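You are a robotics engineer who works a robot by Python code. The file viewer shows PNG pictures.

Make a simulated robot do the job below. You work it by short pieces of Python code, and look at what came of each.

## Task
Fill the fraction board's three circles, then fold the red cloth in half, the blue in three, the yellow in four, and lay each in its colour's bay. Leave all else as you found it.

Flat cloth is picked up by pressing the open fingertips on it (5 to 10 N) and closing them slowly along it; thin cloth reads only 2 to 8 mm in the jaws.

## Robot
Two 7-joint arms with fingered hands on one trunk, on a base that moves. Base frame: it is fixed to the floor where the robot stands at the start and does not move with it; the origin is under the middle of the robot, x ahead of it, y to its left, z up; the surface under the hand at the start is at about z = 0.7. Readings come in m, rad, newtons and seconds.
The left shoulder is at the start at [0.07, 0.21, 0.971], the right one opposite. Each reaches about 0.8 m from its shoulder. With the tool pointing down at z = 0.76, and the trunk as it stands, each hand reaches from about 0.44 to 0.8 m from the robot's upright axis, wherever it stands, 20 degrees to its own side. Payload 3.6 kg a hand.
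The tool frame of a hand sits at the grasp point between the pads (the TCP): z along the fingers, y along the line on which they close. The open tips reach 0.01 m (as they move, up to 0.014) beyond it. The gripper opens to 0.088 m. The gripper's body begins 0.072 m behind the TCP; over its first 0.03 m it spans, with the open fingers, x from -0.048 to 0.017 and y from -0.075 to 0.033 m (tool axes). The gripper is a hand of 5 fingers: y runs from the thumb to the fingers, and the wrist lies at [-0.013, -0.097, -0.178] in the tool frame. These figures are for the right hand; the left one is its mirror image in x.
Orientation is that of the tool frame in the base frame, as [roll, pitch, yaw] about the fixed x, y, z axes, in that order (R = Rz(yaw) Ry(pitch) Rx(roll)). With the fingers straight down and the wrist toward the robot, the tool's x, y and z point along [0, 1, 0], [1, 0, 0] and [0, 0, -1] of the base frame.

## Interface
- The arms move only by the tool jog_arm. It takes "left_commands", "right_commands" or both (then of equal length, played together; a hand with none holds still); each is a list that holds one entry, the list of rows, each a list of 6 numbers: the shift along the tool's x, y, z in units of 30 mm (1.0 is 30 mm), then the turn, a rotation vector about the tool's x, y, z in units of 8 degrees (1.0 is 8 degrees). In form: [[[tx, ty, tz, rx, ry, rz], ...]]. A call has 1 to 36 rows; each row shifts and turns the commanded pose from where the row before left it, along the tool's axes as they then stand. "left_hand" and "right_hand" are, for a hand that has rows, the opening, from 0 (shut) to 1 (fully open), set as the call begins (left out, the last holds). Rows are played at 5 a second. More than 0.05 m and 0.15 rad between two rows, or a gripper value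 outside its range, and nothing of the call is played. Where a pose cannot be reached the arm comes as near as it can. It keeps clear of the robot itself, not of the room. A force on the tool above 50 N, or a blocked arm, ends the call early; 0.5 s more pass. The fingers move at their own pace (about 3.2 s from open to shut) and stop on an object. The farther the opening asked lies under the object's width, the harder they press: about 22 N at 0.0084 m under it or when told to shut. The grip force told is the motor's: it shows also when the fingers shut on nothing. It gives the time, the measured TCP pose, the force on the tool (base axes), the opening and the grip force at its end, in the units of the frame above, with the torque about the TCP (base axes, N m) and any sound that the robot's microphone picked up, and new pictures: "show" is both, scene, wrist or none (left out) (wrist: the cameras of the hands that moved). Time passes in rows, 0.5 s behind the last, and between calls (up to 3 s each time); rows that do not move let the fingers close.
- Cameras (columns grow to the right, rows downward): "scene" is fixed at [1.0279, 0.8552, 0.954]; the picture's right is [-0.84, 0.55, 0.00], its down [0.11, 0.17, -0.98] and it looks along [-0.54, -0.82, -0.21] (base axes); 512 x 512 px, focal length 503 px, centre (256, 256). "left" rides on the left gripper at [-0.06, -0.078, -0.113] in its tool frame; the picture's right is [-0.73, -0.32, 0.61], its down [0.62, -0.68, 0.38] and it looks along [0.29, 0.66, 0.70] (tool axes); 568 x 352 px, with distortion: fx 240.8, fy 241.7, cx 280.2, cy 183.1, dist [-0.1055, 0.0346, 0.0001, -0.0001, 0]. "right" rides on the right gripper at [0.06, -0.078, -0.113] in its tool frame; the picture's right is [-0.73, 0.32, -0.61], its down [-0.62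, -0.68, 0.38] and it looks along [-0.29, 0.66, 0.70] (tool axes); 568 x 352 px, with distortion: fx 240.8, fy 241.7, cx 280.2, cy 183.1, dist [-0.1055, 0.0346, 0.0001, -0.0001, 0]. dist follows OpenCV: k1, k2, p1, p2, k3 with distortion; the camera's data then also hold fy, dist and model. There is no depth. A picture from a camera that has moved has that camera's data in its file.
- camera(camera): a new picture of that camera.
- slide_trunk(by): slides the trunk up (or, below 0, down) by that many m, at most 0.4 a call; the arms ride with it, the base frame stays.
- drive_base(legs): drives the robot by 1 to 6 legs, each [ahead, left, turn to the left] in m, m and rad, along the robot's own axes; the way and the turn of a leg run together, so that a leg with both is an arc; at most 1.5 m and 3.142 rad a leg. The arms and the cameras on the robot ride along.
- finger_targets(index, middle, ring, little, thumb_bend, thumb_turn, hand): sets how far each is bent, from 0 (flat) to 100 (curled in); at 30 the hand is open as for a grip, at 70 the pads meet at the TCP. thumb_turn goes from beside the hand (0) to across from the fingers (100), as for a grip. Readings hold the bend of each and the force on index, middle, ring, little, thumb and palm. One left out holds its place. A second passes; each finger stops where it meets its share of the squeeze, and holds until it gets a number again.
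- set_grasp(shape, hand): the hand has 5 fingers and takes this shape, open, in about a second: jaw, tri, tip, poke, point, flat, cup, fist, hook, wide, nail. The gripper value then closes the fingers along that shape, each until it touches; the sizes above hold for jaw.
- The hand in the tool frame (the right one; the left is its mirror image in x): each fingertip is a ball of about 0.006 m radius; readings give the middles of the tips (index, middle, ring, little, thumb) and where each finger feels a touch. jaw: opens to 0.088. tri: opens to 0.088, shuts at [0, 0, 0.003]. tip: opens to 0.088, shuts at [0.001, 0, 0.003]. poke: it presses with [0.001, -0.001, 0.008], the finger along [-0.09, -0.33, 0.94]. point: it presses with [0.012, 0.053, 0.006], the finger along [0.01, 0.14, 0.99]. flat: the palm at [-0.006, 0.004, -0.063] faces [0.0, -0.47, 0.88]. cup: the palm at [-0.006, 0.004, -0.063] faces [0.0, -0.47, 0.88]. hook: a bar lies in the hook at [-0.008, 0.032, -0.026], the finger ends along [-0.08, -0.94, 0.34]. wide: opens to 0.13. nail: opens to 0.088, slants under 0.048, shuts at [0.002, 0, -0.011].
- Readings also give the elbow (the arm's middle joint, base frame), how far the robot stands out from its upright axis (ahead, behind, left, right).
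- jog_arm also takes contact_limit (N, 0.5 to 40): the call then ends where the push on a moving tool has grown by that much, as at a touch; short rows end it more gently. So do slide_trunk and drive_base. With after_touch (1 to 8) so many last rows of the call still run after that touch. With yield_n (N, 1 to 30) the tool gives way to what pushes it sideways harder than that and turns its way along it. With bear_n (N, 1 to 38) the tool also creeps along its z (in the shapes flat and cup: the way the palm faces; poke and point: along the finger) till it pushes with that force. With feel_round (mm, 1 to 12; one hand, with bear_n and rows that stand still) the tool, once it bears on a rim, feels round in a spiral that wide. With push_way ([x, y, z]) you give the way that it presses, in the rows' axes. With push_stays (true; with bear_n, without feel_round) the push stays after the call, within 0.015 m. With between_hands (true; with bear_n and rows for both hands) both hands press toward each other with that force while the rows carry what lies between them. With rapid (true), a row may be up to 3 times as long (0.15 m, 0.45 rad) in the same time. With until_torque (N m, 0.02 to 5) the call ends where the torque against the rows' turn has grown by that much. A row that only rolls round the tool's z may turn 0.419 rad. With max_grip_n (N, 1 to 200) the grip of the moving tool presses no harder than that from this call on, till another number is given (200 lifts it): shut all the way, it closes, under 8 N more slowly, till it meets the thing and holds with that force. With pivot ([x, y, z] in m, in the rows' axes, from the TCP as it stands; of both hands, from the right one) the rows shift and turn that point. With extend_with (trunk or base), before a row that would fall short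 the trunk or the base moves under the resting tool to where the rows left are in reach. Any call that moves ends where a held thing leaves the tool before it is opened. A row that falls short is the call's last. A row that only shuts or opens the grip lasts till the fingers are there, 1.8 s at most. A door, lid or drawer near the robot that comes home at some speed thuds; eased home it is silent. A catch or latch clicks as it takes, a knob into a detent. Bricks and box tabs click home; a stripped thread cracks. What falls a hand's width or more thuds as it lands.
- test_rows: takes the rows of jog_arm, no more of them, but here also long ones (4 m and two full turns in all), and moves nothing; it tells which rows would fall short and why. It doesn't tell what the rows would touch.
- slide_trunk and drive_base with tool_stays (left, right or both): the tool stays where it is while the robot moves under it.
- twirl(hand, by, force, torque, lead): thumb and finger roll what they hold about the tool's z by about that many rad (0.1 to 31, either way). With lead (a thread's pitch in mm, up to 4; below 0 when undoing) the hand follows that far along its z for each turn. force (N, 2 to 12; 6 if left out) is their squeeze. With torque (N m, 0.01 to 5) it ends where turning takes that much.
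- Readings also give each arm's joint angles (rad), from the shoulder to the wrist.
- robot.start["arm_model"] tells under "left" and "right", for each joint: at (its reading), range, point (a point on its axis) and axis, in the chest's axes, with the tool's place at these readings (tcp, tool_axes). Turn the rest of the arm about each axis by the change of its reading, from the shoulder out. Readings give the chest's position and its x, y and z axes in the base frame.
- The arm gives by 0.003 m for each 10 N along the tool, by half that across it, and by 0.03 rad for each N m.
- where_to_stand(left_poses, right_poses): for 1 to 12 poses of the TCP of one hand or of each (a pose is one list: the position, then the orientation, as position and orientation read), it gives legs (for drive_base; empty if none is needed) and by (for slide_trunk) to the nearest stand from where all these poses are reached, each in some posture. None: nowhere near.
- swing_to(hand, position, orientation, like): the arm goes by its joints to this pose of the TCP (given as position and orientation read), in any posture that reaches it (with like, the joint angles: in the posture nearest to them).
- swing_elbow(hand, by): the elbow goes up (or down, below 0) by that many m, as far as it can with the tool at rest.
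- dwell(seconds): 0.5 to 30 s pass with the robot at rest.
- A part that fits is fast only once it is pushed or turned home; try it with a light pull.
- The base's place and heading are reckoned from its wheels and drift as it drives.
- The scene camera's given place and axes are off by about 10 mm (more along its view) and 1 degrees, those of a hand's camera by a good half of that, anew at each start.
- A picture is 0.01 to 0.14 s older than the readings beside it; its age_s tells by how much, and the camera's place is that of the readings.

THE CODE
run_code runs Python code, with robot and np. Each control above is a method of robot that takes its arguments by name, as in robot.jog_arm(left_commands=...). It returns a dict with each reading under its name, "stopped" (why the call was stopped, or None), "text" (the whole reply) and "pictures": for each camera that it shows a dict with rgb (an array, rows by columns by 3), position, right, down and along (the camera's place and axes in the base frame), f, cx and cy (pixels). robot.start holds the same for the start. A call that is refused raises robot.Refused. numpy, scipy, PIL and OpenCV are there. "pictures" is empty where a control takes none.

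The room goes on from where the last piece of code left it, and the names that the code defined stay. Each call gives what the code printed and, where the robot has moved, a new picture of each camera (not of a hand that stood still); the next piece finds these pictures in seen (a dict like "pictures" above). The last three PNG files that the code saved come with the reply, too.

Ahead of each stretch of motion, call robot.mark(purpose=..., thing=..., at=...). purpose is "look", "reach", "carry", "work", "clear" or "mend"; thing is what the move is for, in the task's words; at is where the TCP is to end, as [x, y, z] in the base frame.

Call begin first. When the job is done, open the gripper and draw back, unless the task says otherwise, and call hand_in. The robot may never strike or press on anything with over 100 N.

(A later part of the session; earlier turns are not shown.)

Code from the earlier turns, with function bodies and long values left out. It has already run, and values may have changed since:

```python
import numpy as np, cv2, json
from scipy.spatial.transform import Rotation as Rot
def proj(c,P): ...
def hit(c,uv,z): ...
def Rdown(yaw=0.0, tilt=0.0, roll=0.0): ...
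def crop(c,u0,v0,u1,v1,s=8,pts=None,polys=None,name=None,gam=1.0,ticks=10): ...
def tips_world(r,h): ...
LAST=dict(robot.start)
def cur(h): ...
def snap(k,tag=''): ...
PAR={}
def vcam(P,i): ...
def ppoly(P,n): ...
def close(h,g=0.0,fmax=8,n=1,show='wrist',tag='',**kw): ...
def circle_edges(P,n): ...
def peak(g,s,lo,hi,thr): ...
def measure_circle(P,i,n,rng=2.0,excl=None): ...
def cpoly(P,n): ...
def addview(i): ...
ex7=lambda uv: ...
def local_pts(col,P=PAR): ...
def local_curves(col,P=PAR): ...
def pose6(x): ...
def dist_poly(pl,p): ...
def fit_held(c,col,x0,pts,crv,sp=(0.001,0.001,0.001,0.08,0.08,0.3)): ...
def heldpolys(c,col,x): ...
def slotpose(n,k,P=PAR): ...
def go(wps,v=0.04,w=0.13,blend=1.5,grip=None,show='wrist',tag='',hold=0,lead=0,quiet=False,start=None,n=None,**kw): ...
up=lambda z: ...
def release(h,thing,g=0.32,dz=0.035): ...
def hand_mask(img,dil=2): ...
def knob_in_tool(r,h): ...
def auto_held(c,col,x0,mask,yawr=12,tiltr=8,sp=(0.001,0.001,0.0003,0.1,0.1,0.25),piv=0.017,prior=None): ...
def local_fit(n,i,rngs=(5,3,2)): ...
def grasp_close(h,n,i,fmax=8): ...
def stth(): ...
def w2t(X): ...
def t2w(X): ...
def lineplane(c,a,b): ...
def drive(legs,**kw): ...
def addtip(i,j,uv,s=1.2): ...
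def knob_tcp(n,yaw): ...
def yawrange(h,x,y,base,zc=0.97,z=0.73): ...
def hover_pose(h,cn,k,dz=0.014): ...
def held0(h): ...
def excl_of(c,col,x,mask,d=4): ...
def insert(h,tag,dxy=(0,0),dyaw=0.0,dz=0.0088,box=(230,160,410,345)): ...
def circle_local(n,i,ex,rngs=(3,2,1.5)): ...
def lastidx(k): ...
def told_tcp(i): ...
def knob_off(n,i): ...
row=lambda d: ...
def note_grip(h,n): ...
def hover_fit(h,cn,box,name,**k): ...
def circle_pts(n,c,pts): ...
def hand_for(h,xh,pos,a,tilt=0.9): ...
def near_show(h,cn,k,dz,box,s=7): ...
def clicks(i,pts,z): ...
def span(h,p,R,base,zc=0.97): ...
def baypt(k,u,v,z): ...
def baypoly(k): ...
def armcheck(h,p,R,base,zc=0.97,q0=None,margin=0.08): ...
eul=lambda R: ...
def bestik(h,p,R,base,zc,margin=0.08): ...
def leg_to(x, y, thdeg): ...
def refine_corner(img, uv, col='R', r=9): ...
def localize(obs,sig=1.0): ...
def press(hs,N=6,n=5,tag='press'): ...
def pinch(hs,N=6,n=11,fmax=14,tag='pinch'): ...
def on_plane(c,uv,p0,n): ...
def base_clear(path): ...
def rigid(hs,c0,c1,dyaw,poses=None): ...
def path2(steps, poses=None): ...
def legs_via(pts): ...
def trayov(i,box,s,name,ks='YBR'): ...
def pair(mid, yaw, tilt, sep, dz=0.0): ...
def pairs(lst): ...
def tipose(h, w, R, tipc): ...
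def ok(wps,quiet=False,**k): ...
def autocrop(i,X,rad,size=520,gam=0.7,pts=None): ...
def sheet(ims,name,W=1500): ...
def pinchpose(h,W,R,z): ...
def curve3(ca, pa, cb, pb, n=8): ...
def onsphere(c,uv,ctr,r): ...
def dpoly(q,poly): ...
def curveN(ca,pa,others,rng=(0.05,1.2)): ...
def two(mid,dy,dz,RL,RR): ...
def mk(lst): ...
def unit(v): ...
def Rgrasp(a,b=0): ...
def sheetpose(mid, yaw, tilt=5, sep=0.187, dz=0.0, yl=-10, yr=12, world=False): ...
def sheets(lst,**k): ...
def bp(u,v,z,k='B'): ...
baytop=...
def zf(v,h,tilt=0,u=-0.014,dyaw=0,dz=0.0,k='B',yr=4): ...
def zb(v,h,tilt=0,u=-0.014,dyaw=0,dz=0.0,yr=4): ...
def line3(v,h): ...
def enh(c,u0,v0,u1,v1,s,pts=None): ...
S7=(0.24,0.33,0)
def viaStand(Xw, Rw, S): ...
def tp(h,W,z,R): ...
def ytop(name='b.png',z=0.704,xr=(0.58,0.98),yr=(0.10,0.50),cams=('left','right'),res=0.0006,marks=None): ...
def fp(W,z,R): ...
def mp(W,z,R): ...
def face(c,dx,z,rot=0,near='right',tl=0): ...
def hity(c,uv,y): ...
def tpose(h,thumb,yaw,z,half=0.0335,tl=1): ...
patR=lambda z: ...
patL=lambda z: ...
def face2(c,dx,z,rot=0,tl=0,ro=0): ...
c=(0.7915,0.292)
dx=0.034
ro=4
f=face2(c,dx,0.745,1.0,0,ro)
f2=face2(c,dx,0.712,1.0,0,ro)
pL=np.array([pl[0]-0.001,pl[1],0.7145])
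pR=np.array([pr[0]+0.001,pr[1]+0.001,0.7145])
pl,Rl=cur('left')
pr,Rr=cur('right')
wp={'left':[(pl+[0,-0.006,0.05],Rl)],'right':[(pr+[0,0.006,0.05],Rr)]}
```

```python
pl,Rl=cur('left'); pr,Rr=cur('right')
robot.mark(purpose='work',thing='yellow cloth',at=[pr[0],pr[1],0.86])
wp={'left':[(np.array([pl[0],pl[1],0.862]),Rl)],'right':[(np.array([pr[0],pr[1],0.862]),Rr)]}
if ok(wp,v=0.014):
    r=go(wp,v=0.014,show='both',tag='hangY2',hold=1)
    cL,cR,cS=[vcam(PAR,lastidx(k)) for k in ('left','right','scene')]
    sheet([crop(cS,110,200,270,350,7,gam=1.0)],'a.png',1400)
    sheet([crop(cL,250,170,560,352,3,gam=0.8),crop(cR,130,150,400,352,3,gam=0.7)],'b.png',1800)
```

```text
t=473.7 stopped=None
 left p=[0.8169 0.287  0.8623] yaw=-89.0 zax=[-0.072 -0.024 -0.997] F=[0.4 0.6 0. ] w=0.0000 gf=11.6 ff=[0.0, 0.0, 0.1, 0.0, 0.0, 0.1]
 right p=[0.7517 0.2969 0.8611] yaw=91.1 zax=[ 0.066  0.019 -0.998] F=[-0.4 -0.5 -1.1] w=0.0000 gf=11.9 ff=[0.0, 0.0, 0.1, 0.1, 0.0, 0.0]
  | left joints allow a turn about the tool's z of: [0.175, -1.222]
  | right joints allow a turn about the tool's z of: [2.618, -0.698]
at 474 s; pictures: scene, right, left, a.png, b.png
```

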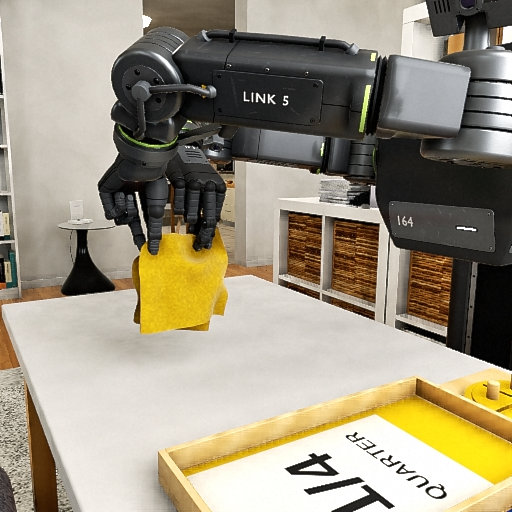

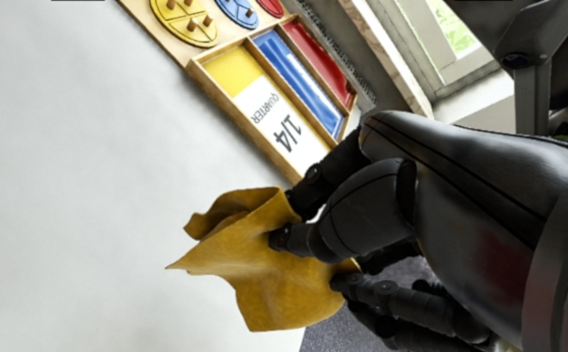

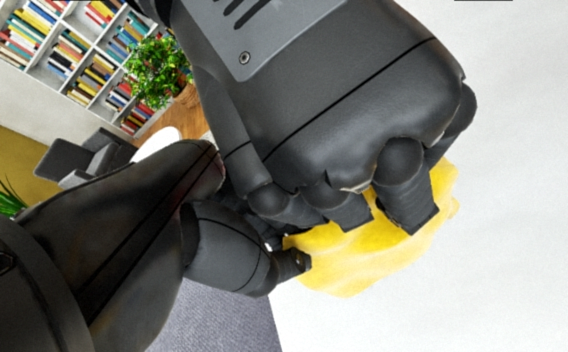

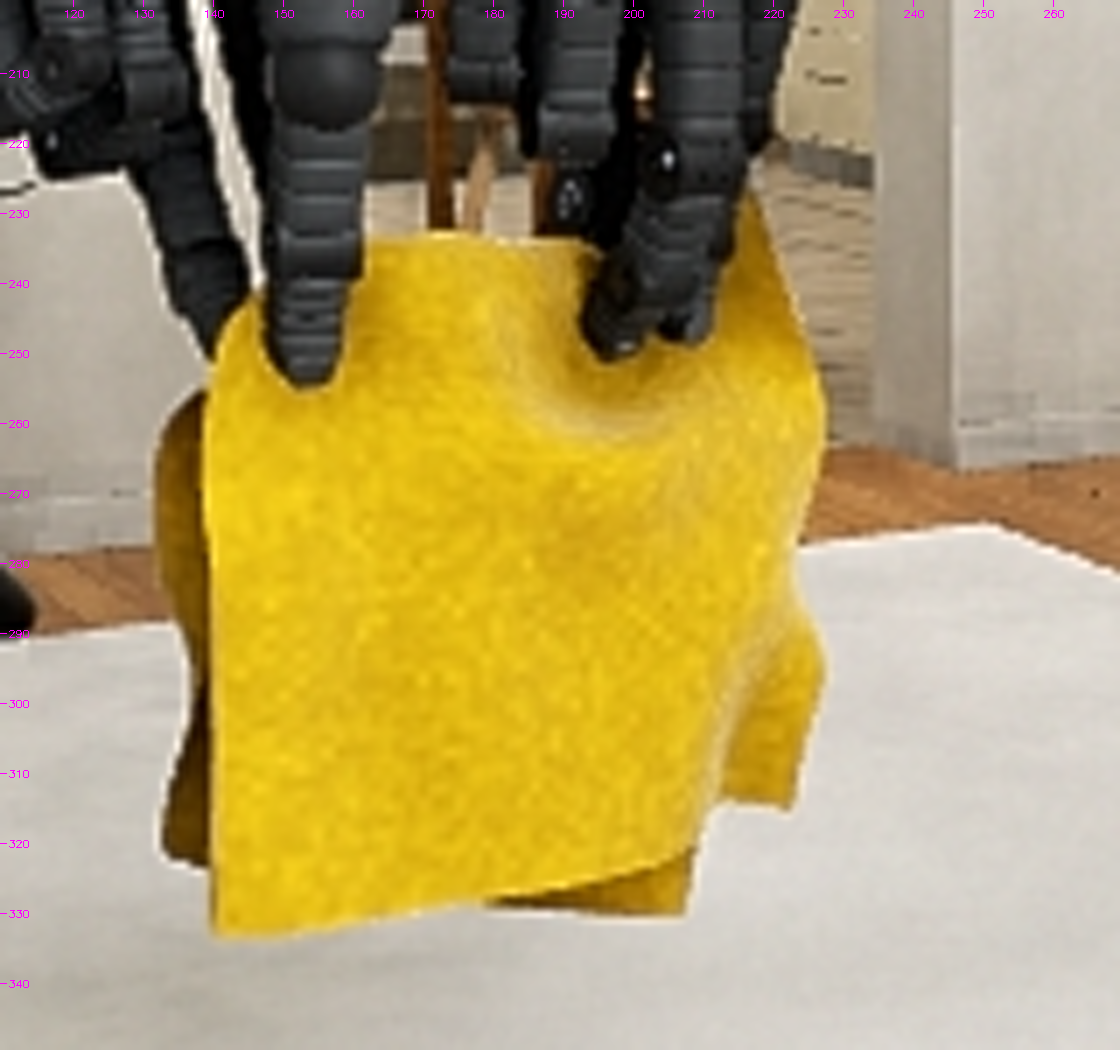

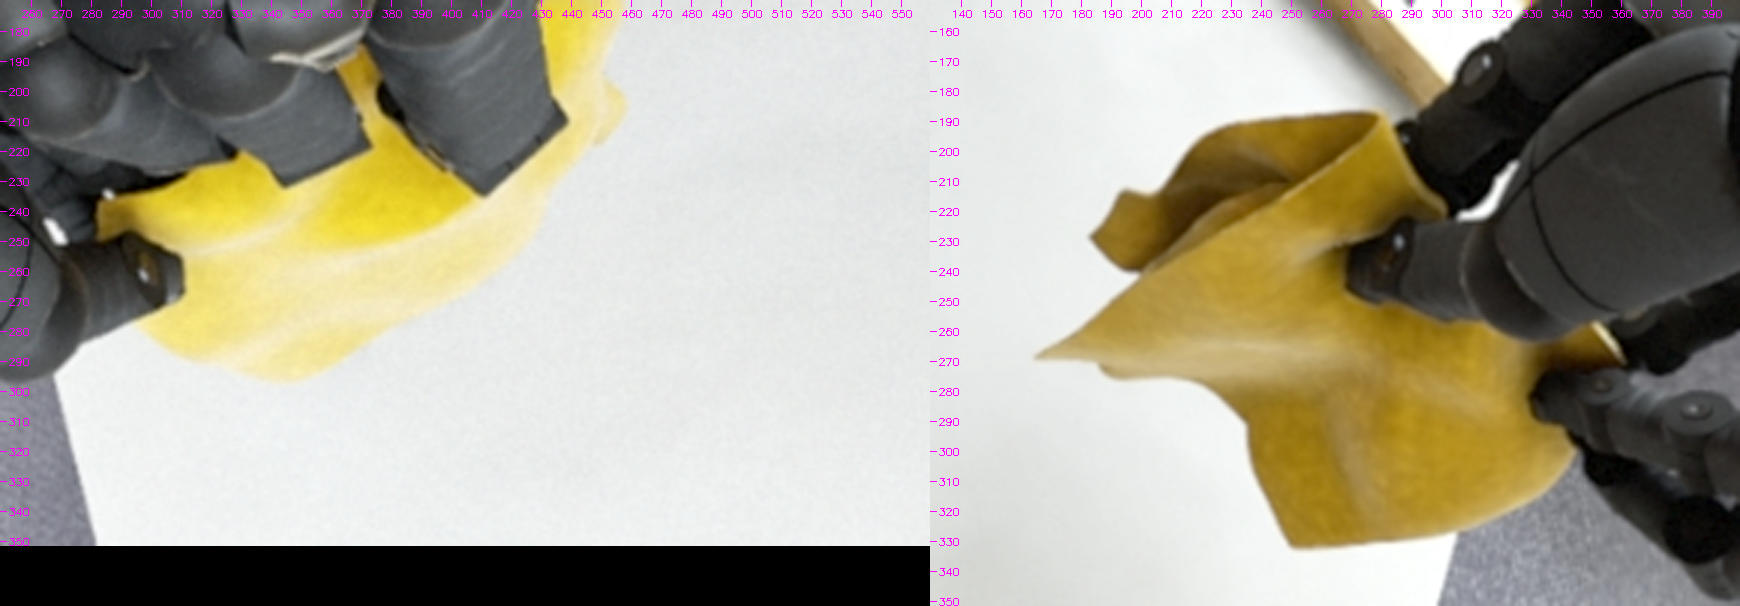

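```python
print('bottom',hity(cS,(140,333),0.305),hity(cS,(207,330),0.30),hity(cS,(222,315),0.285),hity(cS,(133,322),0.275))
sheet([crop(cR,170,0,370,200,5,gam=0.9,polys=[proj(cR,baypoly('Y')),proj(cR,baypoly('B'))]),crop(cS,150,365,450,512,3,polys=[proj(cS,baypoly('Y'))])],'a.png',2000)
pl,Rl=cur('left'); pr,Rr=cur('right')
pc=np.array([0,-0.0065,0.003])   # pinch point in the tool frame
PL=t2w(pl+Rl@pc); PR=t2w(pr+Rr@pc); print(PL,PR); half=np.linalg.norm((PL-PR)[:2])/2
def hold2(c,z,rot=-1.7,tl=0,ro=4):
    e=np.array([np.cos(np.radians(rot)),np.sin(np.radians(rot)),0]); m=np.array([c[0],c[1],z])
    RL=Rdown(-90+rot,1+tl,-ro); RR=Rdown(90+rot,1-tl,-ro)
    return {'left':(tipose('left',m+e*half,RL,pc),RL),'right':(tipose('right',m-e*half,RR,pc),RR)}
for b in (0.70,0.715,0.73,0.745):
  for T in (8,15,20):
    seq=[hold2((b,0.50),0.86),hold2((b,0.525),0.815),hold2((b,0.56),0.775,tl=T*0.5),hold2((b,0.618),0.722,tl=T)]
    print(b,T,ok({h:[s[h] for s in seq] for h in ('left','right')},v=0.02,quiet=True),end=' | ')
  print()
```

```text
bottom [0.8423 0.305  0.7612] [0.7528 0.3    0.7478] [0.7226 0.285  0.7588] [0.8398 0.275  0.7658]
[0.8241 0.2935 0.8592] [0.7596 0.2903 0.858 ]
0.7 8 True | 0.7 15 False | 0.7 20 False | 
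0.715 8 False | 0.715 15 False | 0.715 20 False | 
0.73 8 False | 0.73 15 False | 0.73 20 False | 
0.745 8 False | 0.745 15 False | 0.745 20 False |
at 475 s; pictures: scene, a.png
```

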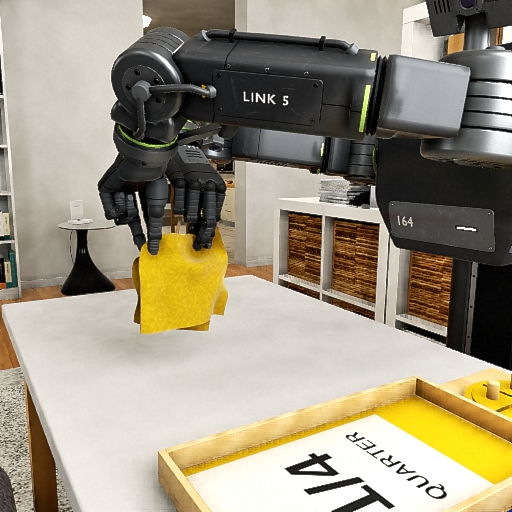

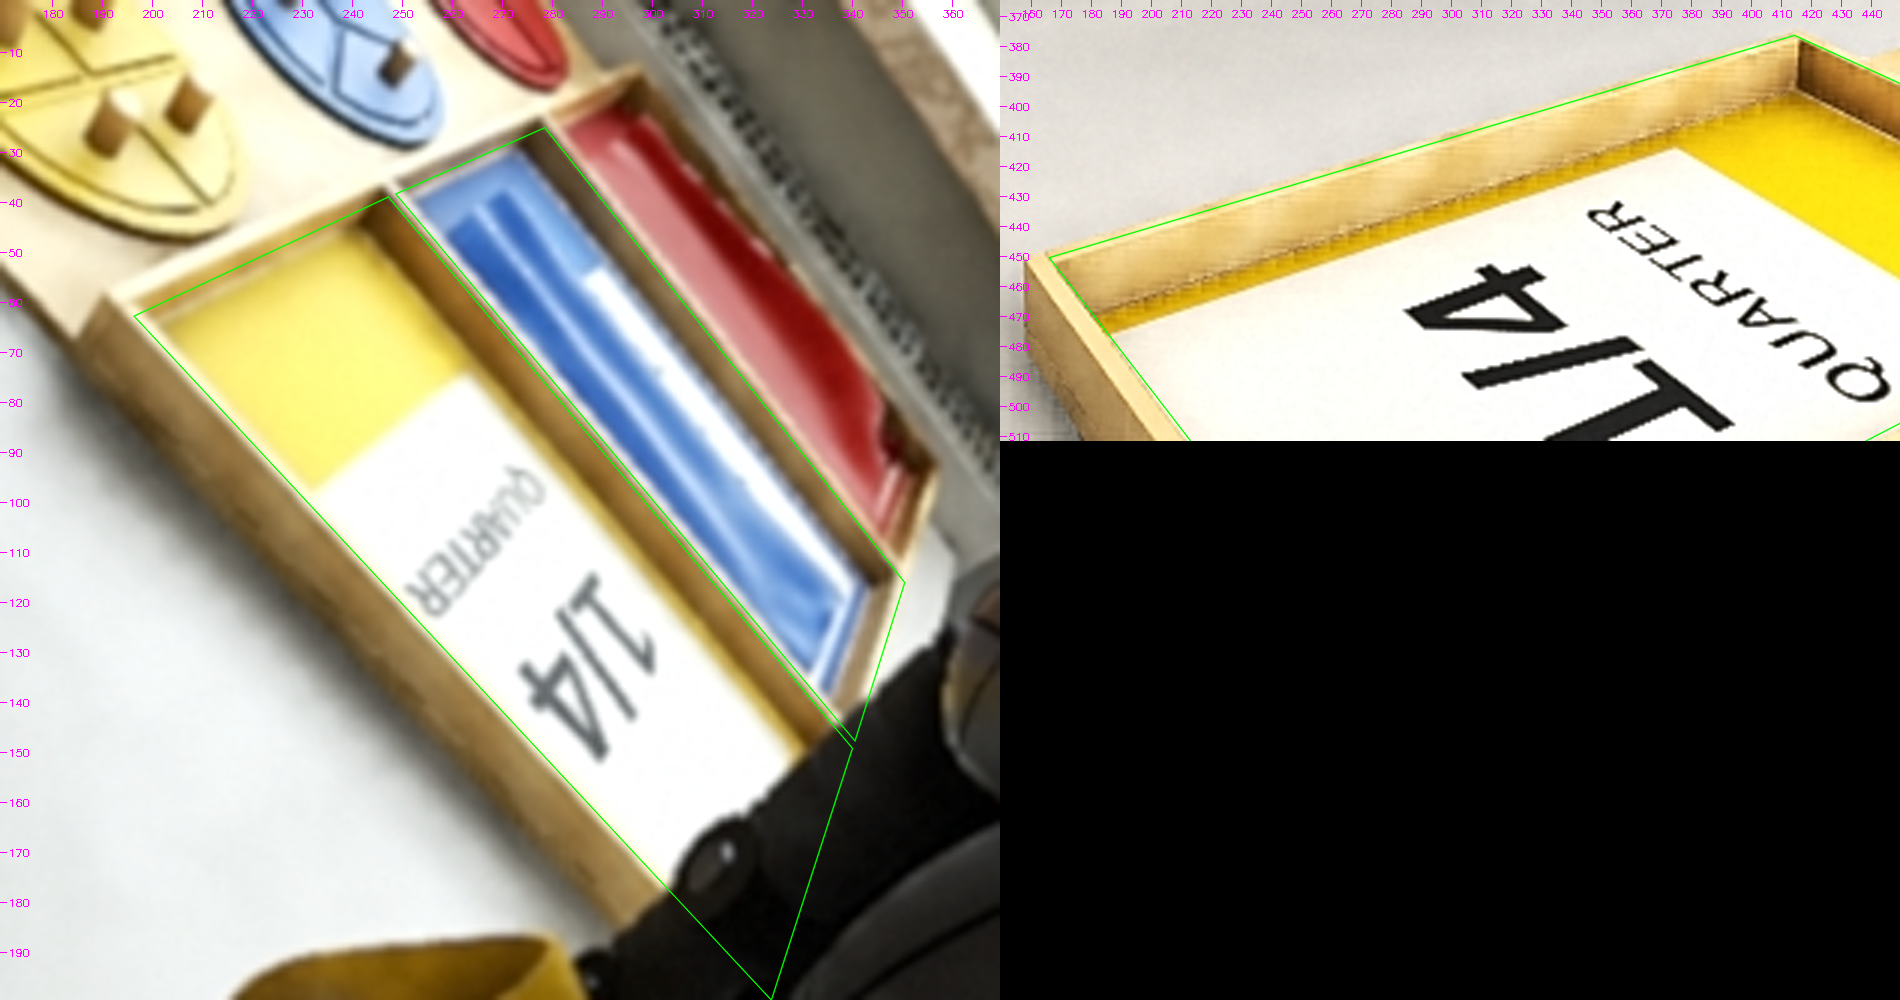

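```python
b=0.765
seq=[hold2((b,0.50),0.86),hold2((b,0.525),0.815),hold2((b,0.56),0.775,tl=8),hold2((b,0.618),0.722,tl=16)]
def p6(p,R): return [float(x) for x in p]+[float(x) for x in Rot.from_matrix(R).as_euler('xyz')]
r=robot.where_to_stand(left_poses=[p6(*s['left']) for s in seq],right_poses=[p6(*s['right']) for s in seq]); print(r['text'])
print(LAST['left_elbow'],LAST['right_elbow'],LAST['stands out'],LAST['left_joint angles'],LAST['right_joint angles'])
for base in [(0.24,0.45,0),(0.26,0.47,0),(0.24,0.50,0),(0.22,0.53,0),(0.26,0.53,0),(0.24,0.55,0)]:
    out=[]
    for f in (seq[0],seq[3]):
        for h in ('left','right'):
            q,e,W=armcheck(h,t2w(f[h][0]),f[h][1],base,0.97,np.array(LAST[h+'_joint angles']),margin=0.12)
            out.append('%s e=%.3f %s'%(h[0],e,np.round(W[3],2)))
    print(base,base_clear([S7,base]),' | '.join(out))
```

```text
legs: [[0.075, 0.15, 0.0]]
by: 0.0
[0.608, 0.568, 1.003] [0.567, -0.028, 1.006] [0.66, 0.27, 0.3, 0.43] [1.67, 0.162, -1.511, 0.927, 2.128, -1.262, -0.813] [1.7, 0.621, -1.538, 1.6, 2.026, -1.1, -0.695]
(0.24, 0.45, 0) (np.float64(0.135), np.float64(0.212)) l e=0.000 [0.59 0.77 1.  ] | r e=0.000 [0.6  0.15 1.02] | l e=0.000 [0.55 0.84 0.9 ] | r e=0.000 [0.6  0.32 0.97]
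(0.26, 0.47, 0) (np.float64(0.135), np.float64(0.195)) l e=0.000 [0.61 0.79 1.  ] | r e=0.000 [0.61 0.14 1.02] | l e=0.000 [0.56 0.87 0.9 ] | r e=0.000 [0.63 0.31 0.98]
(0.24, 0.5, 0) (np.float64(0.136), np.float64(0.212)) l e=0.000 [0.61 0.78 1.  ] | r e=0.000 [0.58 0.16 1.02] | l e=0.000 [0.56 0.87 0.9 ] | r e=0.000 [0.61 0.32 0.98]
(0.22, 0.53, 0) (np.float64(0.137), np.float64(0.213)) l e=0.000 [0.59 0.77 1.  ] | r e=0.000 [0.56 0.17 1.01] | l e=0.000 [0.56 0.87 0.9 ] | r e=0.000 [0.6  0.33 0.97]
(0.26, 0.53, 0) (np.float64(0.136), np.float64(0.197)) l e=0.000 [0.63 0.8  1.  ] | r e=0.000 [0.58 0.15 1.02] | l e=0.000 [0.58 0.9  0.9 ] | r e=0.000 [0.64 0.31 0.99]
(0.24, 0.55, 0) (np.float64(0.137), np.float64(0.212)) l e=0.000 [0.61 0.79 1.  ] | r e=0.000 [0.56 0.17 1.01] | l e=0.000 [0.57 0.9  0.9 ] | r e=0.000 [0.61 0.32 0.98]
at 475 s; pictures: scene
```

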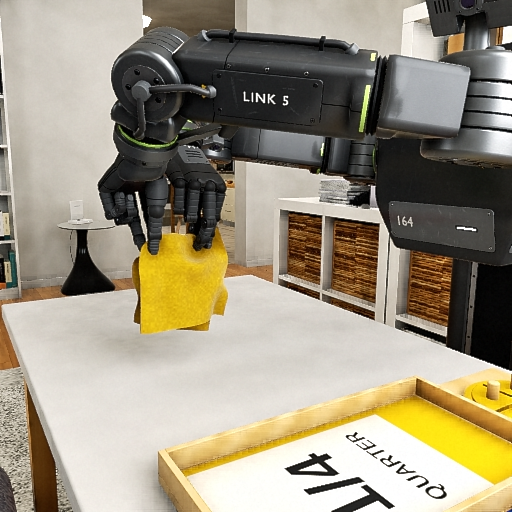

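```python
print(base_clear([S7,(0.31,0.48,0)]))
robot.mark(purpose='carry',thing='yellow cloth',at=list(cur('right')[0]+[0.07,0.15,0]))
r=drive([[0.07,0.15,0.0]])
for k in ('left','right','scene'): snap(k,'nearBayY')
cL,cR,cS=[vcam(PAR,lastidx(k)) for k in ('left','right','scene')]
crop(cR,40,0,340,220,5,gam=0.9,polys=[proj(cR,baypoly('Y')),proj(cR,baypoly('B'))],name='a.png')
tips=np.vstack([t2w(tips_world(LAST,h)[[0,1,4]]) for h in ('left','right')])
crop(cS,40,170,260,380,5,pts=list(proj(cS,tips)),name='b.png');
```

```text
(np.float64(0.135), np.float64(0.146))
t=476.6 stopped=None
 left p=[0.8867 0.4348 0.8624] yaw=-88.9 zax=[-0.071 -0.023 -0.997] F=[0.4 0.  0.6] w=0.0000 gf=12.2 ff=[0.0, 0.0, 0.1, 0.0, 0.0, 0.1]
 right p=[0.8217 0.4446 0.8617] yaw=91.1 zax=[ 0.068  0.022 -0.997] F=[-0.4  0.9 -0.5] w=0.0000 gf=12.2 ff=[0.0, 0.0, 0.0, 0.0, 0.0, 0.0]
[0.3021, 0.4868, -0.002] stands out [0.66, 0.27, 0.3, 0.43]
at 477 s; pictures: scene, right, left, a.png, b.png
```

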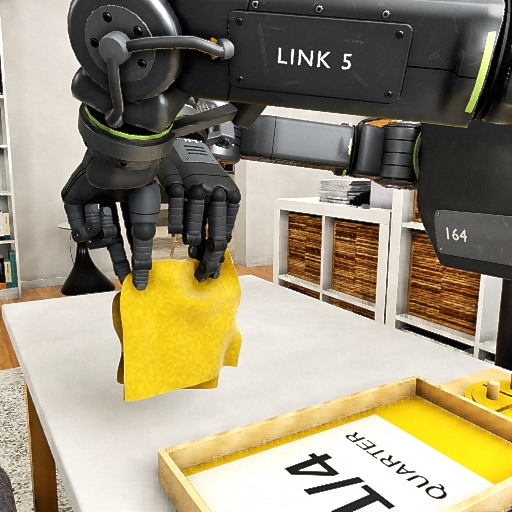

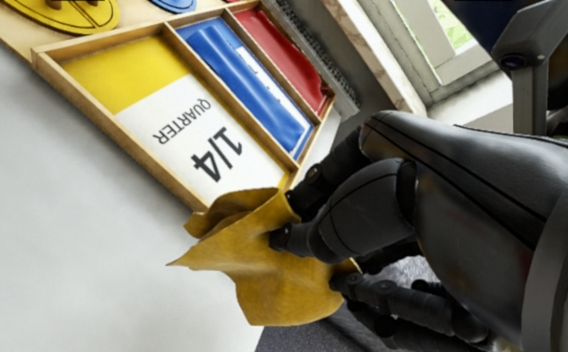

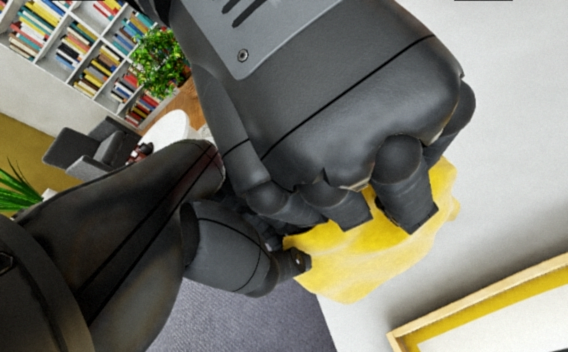

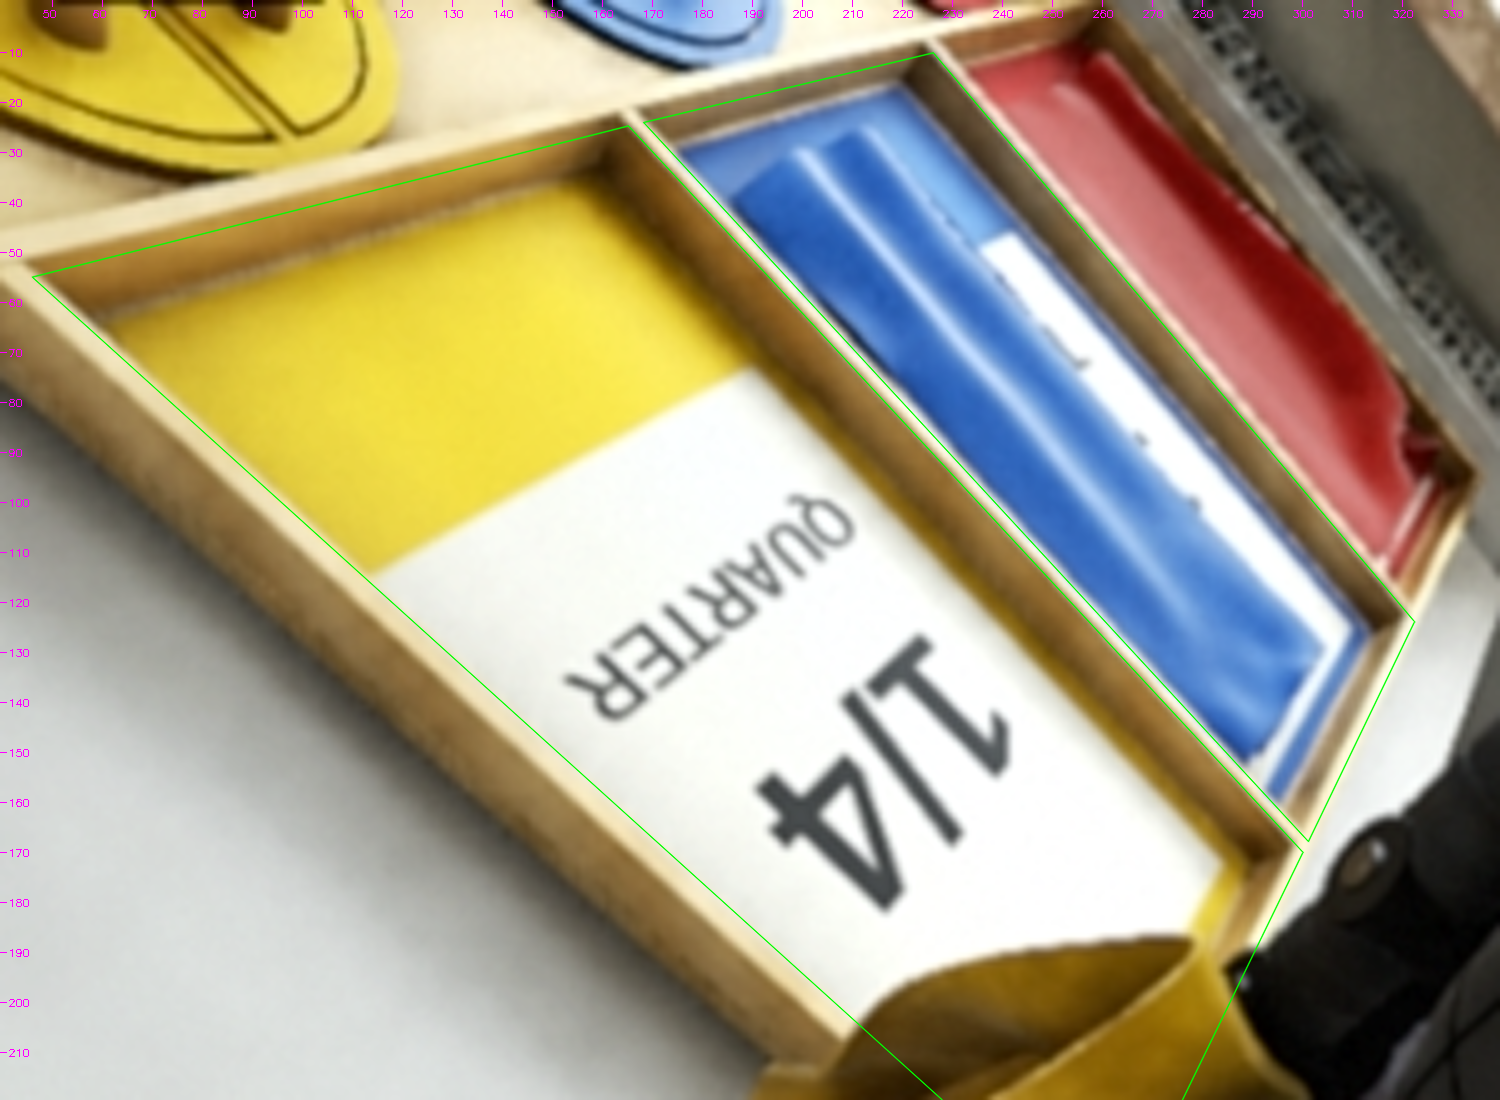

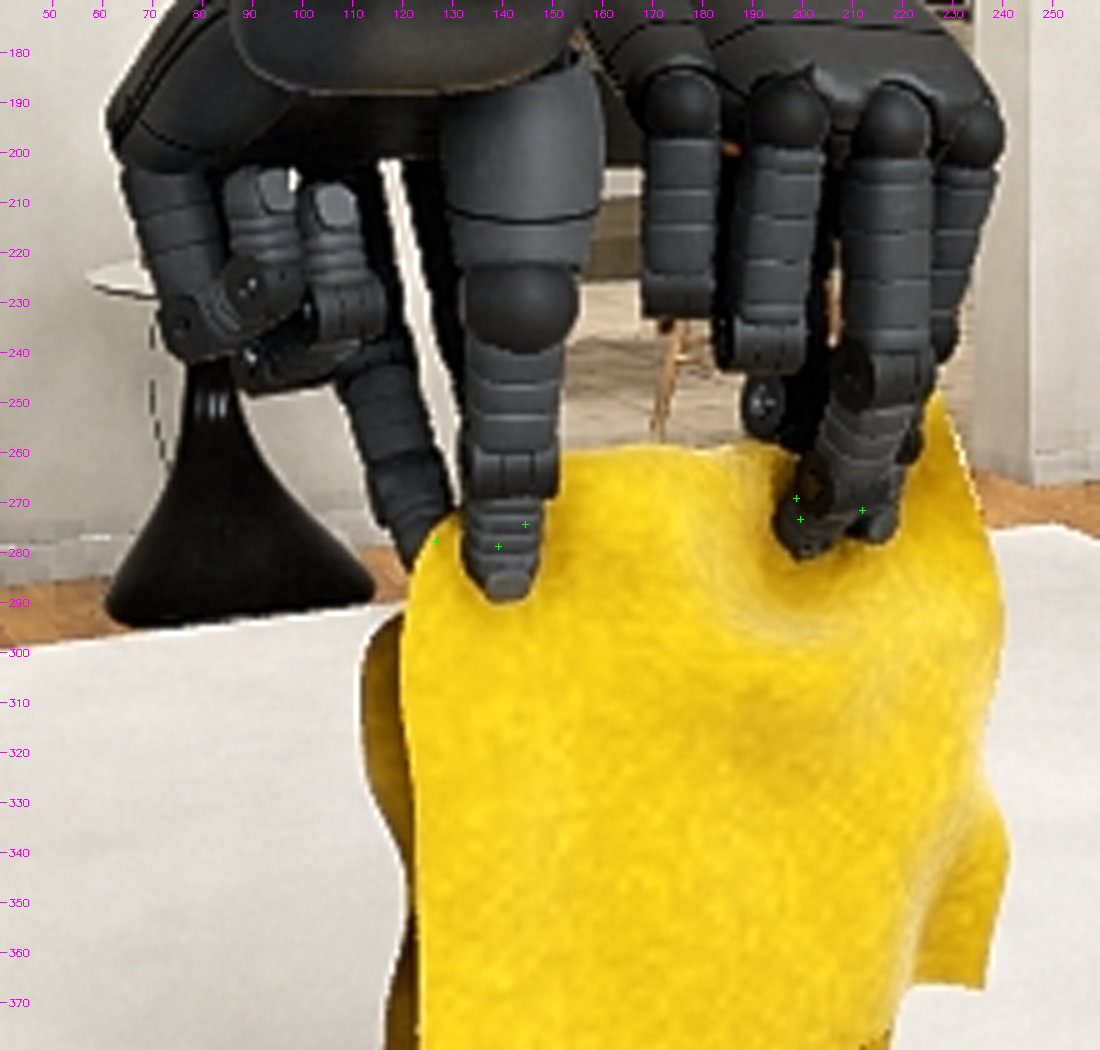

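```python
PY=baypoly('Y'); PB=baypoly('B'); i=lastidx('right')
localize([(i,PY[2],np.array([44.5,52.5])),(i,PY[3],np.array([163.5,24])),(i,PY[0],np.array([297.5,169])),(i,PB[0],np.array([320,122.5]))])
def hold3(c,z,tL=0,tR=0,rot=-1.7,ro=4):
    e=np.array([np.cos(np.radians(rot)),np.sin(np.radians(rot)),0]); m=np.array([c[0],c[1],z])
    RL=Rdown(-90+rot,1+tL,-ro); RR=Rdown(90+rot,1-tR,-ro)
    return {'left':(tipose('left',m+e*half,RL,pc),RL),'right':(tipose('right',m-e*half,RR,pc),RR)}
b=0.775
seq=[hold3((b+0.015,0.48),0.856),hold3((b,0.505),0.846),hold3((b,0.522),0.815,2,1),hold3((b,0.555),0.785,7,4),hold3((b,0.588),0.755,12,7),hold3((b,0.612),0.733,16,9)]
wp={h:[s[h] for s in seq] for h in ('left','right')}
vv=[0.02,0.015,0.012,0.011,0.011,0.009]
robot.mark(purpose='carry',thing='yellow cloth',at=list(wp['right'][-1][0]))
if ok(wp,v=vv):
    r=go(wp,v=vv,show='both',tag='layY2',hold=1); print(r['left_elbow'],r['stands out'])
    cL,cR,cS=[vcam(PAR,lastidx(k)) for k in ('left','right','scene')]
    for h in ('left','right'): print(h,t2w(tips_world(LAST,h)[[0,1,4]]))
    baytop('b.png',z=0.712,k='Y',gam=1.0)
```

```text
st8 [ 0.0091 -0.0011  0.0021] res [-0.7  0.2  0.4 -0.9  1.7 -0.5  1.6  0.1  0.1 -0.  -0.2]
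t=483.4 stopped=None
 left p=[0.798  0.6068 0.7375] yaw=-92.7 zax=[-0.074 -0.291 -0.954] F=[ 0.4  0.1 -0.1] w=0.0000 gf=12.0 ff=[0.0, 0.1, 0.1, 0.1, 0.0, 0.1]
 right p=[0.7339 0.6207 0.7348] yaw=88.9 zax=[ 0.063 -0.142 -0.988] F=[-0.4 -0.3  0. ] w=0.0000 gf=12.2 ff=[0.0, 0.0, 0.0, 0.1, 0.1, 0.0]
  | left joints allow a turn about the tool's z of: [0.698, -0.698]
  | right joints allow a turn about the tool's z of: [1.745, -1.047]
[0.582, 0.912, 0.909] [0.58, 0.27, 0.5, 0.28]
left [[0.7973 0.6076 0.7347]
 [0.8135 0.6075 0.7336]
 [0.8066 0.6172 0.7311]]
right [[0.7358 0.6198 0.7311]
 [0.7501 0.6198 0.7303]
 [0.7441 0.6083 0.7334]]
at 483 s; pictures: scene, right, left, b.png
```

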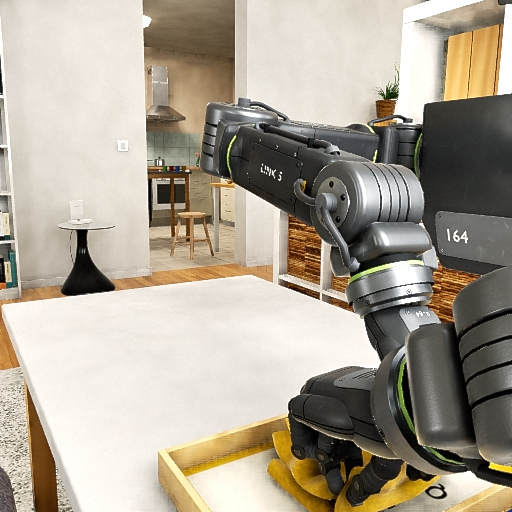

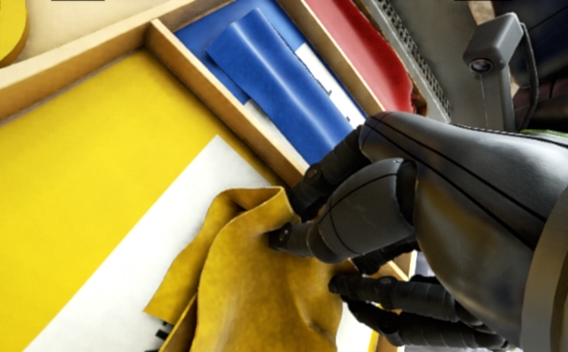

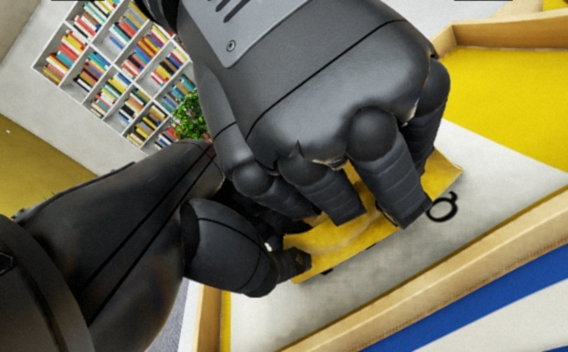

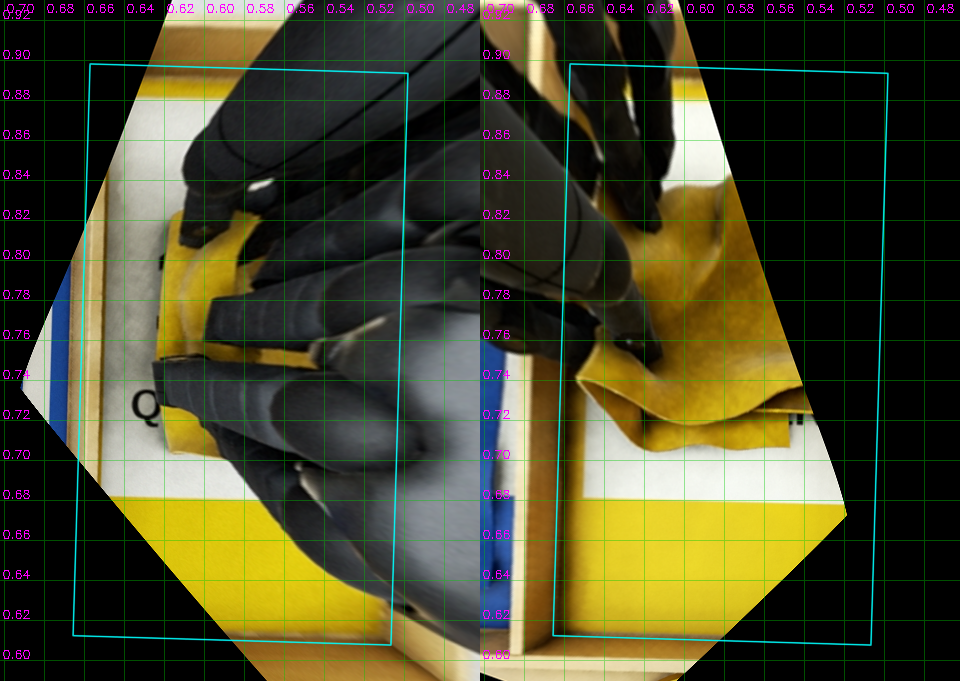

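```python
sheet([crop(cS,250,400,450,512,7,gam=0.9)],'a.png',1500)
sheet([crop(cR,130,170,400,352,5,gam=0.7)],'b.png',1500)
for u in [(272,432),(290,430),(267,470)]:
    print(u,[np.round(hit(cS,u,z),3) for z in (0.708,0.72,0.73,0.74)])
```

```text
(272, 432) [array([0.784, 0.489, 0.708]), array([0.796, 0.506, 0.72 ]), array([0.806, 0.521, 0.73 ]), array([0.817, 0.535, 0.74 ])]
(290, 430) [array([0.767, 0.495, 0.708]), array([0.78 , 0.512, 0.72 ]), array([0.791, 0.526, 0.73 ]), array([0.802, 0.54 , 0.74 ])]
(267, 470) [array([0.821, 0.536, 0.708]), array([0.832, 0.551, 0.72 ]), array([0.841, 0.563, 0.73 ]), array([0.849, 0.576, 0.74 ])]
at 483 s; pictures: a.png, b.png
```

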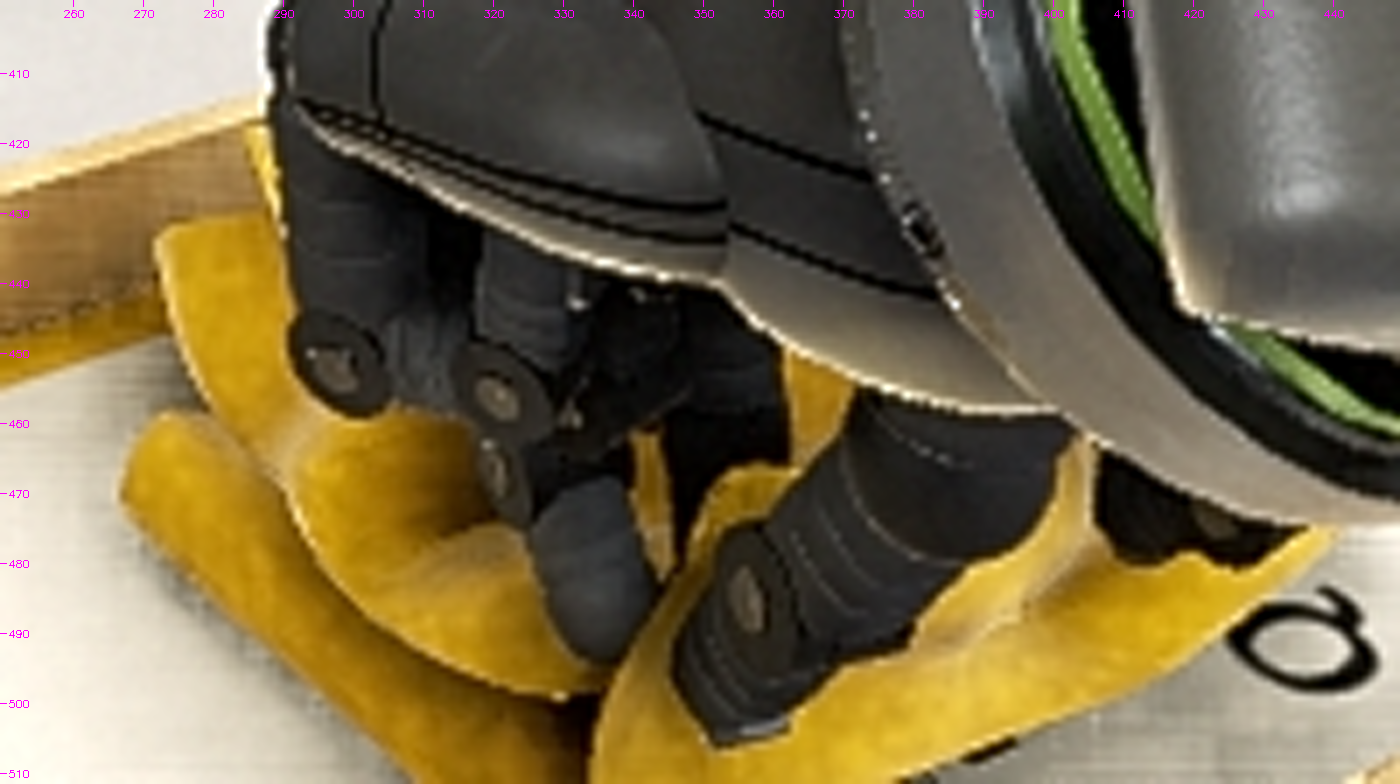

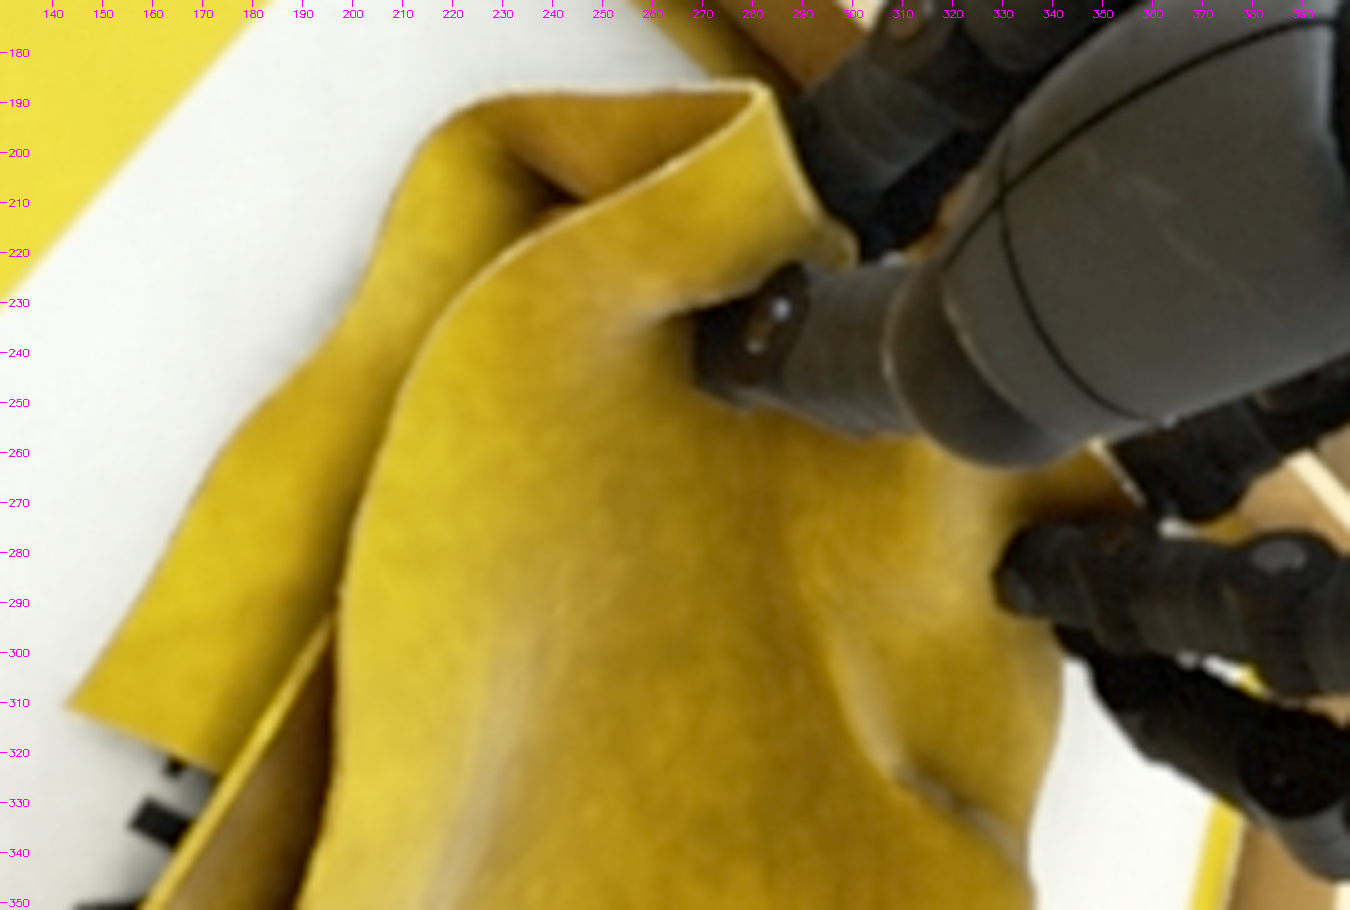

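```python
pl,Rl=cur('left'); pr,Rr=cur('right')
robot.mark(purpose='clear',thing='yellow cloth',at=list(pr+[-0.02,-0.03,0.09]))
w1={'left':[(pl+[0,0.003,0.004],Rl)],'right':[(pr+[0,0.001,0.011],Rr)]}
w2={'left':[(pl+[0,0.028,0.018],Rdown(-91.7,10,-4)),(pl+[0.012,0.03,0.055],Rdown(-91.7,3,-4)),(pl+[0.06,0.0,0.085],Rdown(-80,0,-4))],
    'right':[(pr+[0,0.026,0.025],Rr),(pr+[-0.008,0.025,0.06],Rdown(88,-4,-4)),(pr+[-0.012,-0.04,0.085],Rdown(70,-4,0))]}
if ok({h:w1[h]+w2[h] for h in w1},v=0.012):
    r=go(w1,n=6,grip={'left':0.35,'right':0.35},show='wrist',tag='relY3')
    r=go(w2,v=[0.009,0.014,0.02],show='both',tag='relY4'); print(r['left_elbow'])
    cL,cR,cS=[vcam(PAR,lastidx(k)) for k in ('left','right','scene')]
    baytop('b.png',z=0.712,k='Y',gam=1.0)
    sheet([crop(cS,250,400,470,512,7,gam=0.9)],'a.png',1600)
```

```text
t=485.1 stopped=None
 left p=[0.7985 0.6099 0.7416] yaw=-92.7 zax=[-0.074 -0.291 -0.954] F=[ 0.9  0.8 -0.2] w=0.0307 gf=0.0 ff=[0.1, 0.0, 0.1, 0.1, 0.1, 0.0]
 right p=[0.7339 0.6216 0.7455] yaw=88.9 zax=[ 0.063 -0.144 -0.988] F=[-0.9  0.7 -0.6] w=0.0326 gf=0.0 ff=[0.0, 0.1, 0.0, 0.1, 0.0, 0.0]
  | left joints allow a turn about the tool's z of: [0.524, -0.698]
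  | right joints allow a turn about the tool's z of: [1.745, -1.047]
t=487.9 stopped=None
 left p=[0.8584 0.6059 0.8218] yaw=-80.2 zax=[-0.072 -0.014 -0.997] F=[0.9 0.7 0. ] w=0.0307 gf=0.0 ff=[0.0, 0.1, 0.0, 0.0, 0.1, 0.1]
 right p=[0.7218 0.5806 0.8203] yaw=70.0 zax=[-0.018 -0.06  -0.998] F=[-0.4 -0.2 -0.8] w=0.0326 gf=0.1 ff=[0.0, 0.0, 0.1, 0.0, 0.0, 0.0]
  | left joints allow a turn about the tool's z of: [0.349, -2.793]
  | right joints allow a turn about the tool's z of: [1.745, -1.396]
[0.624, 0.872, 0.978]
at 488 s; pictures: scene, right, left, b.png, a.png
```

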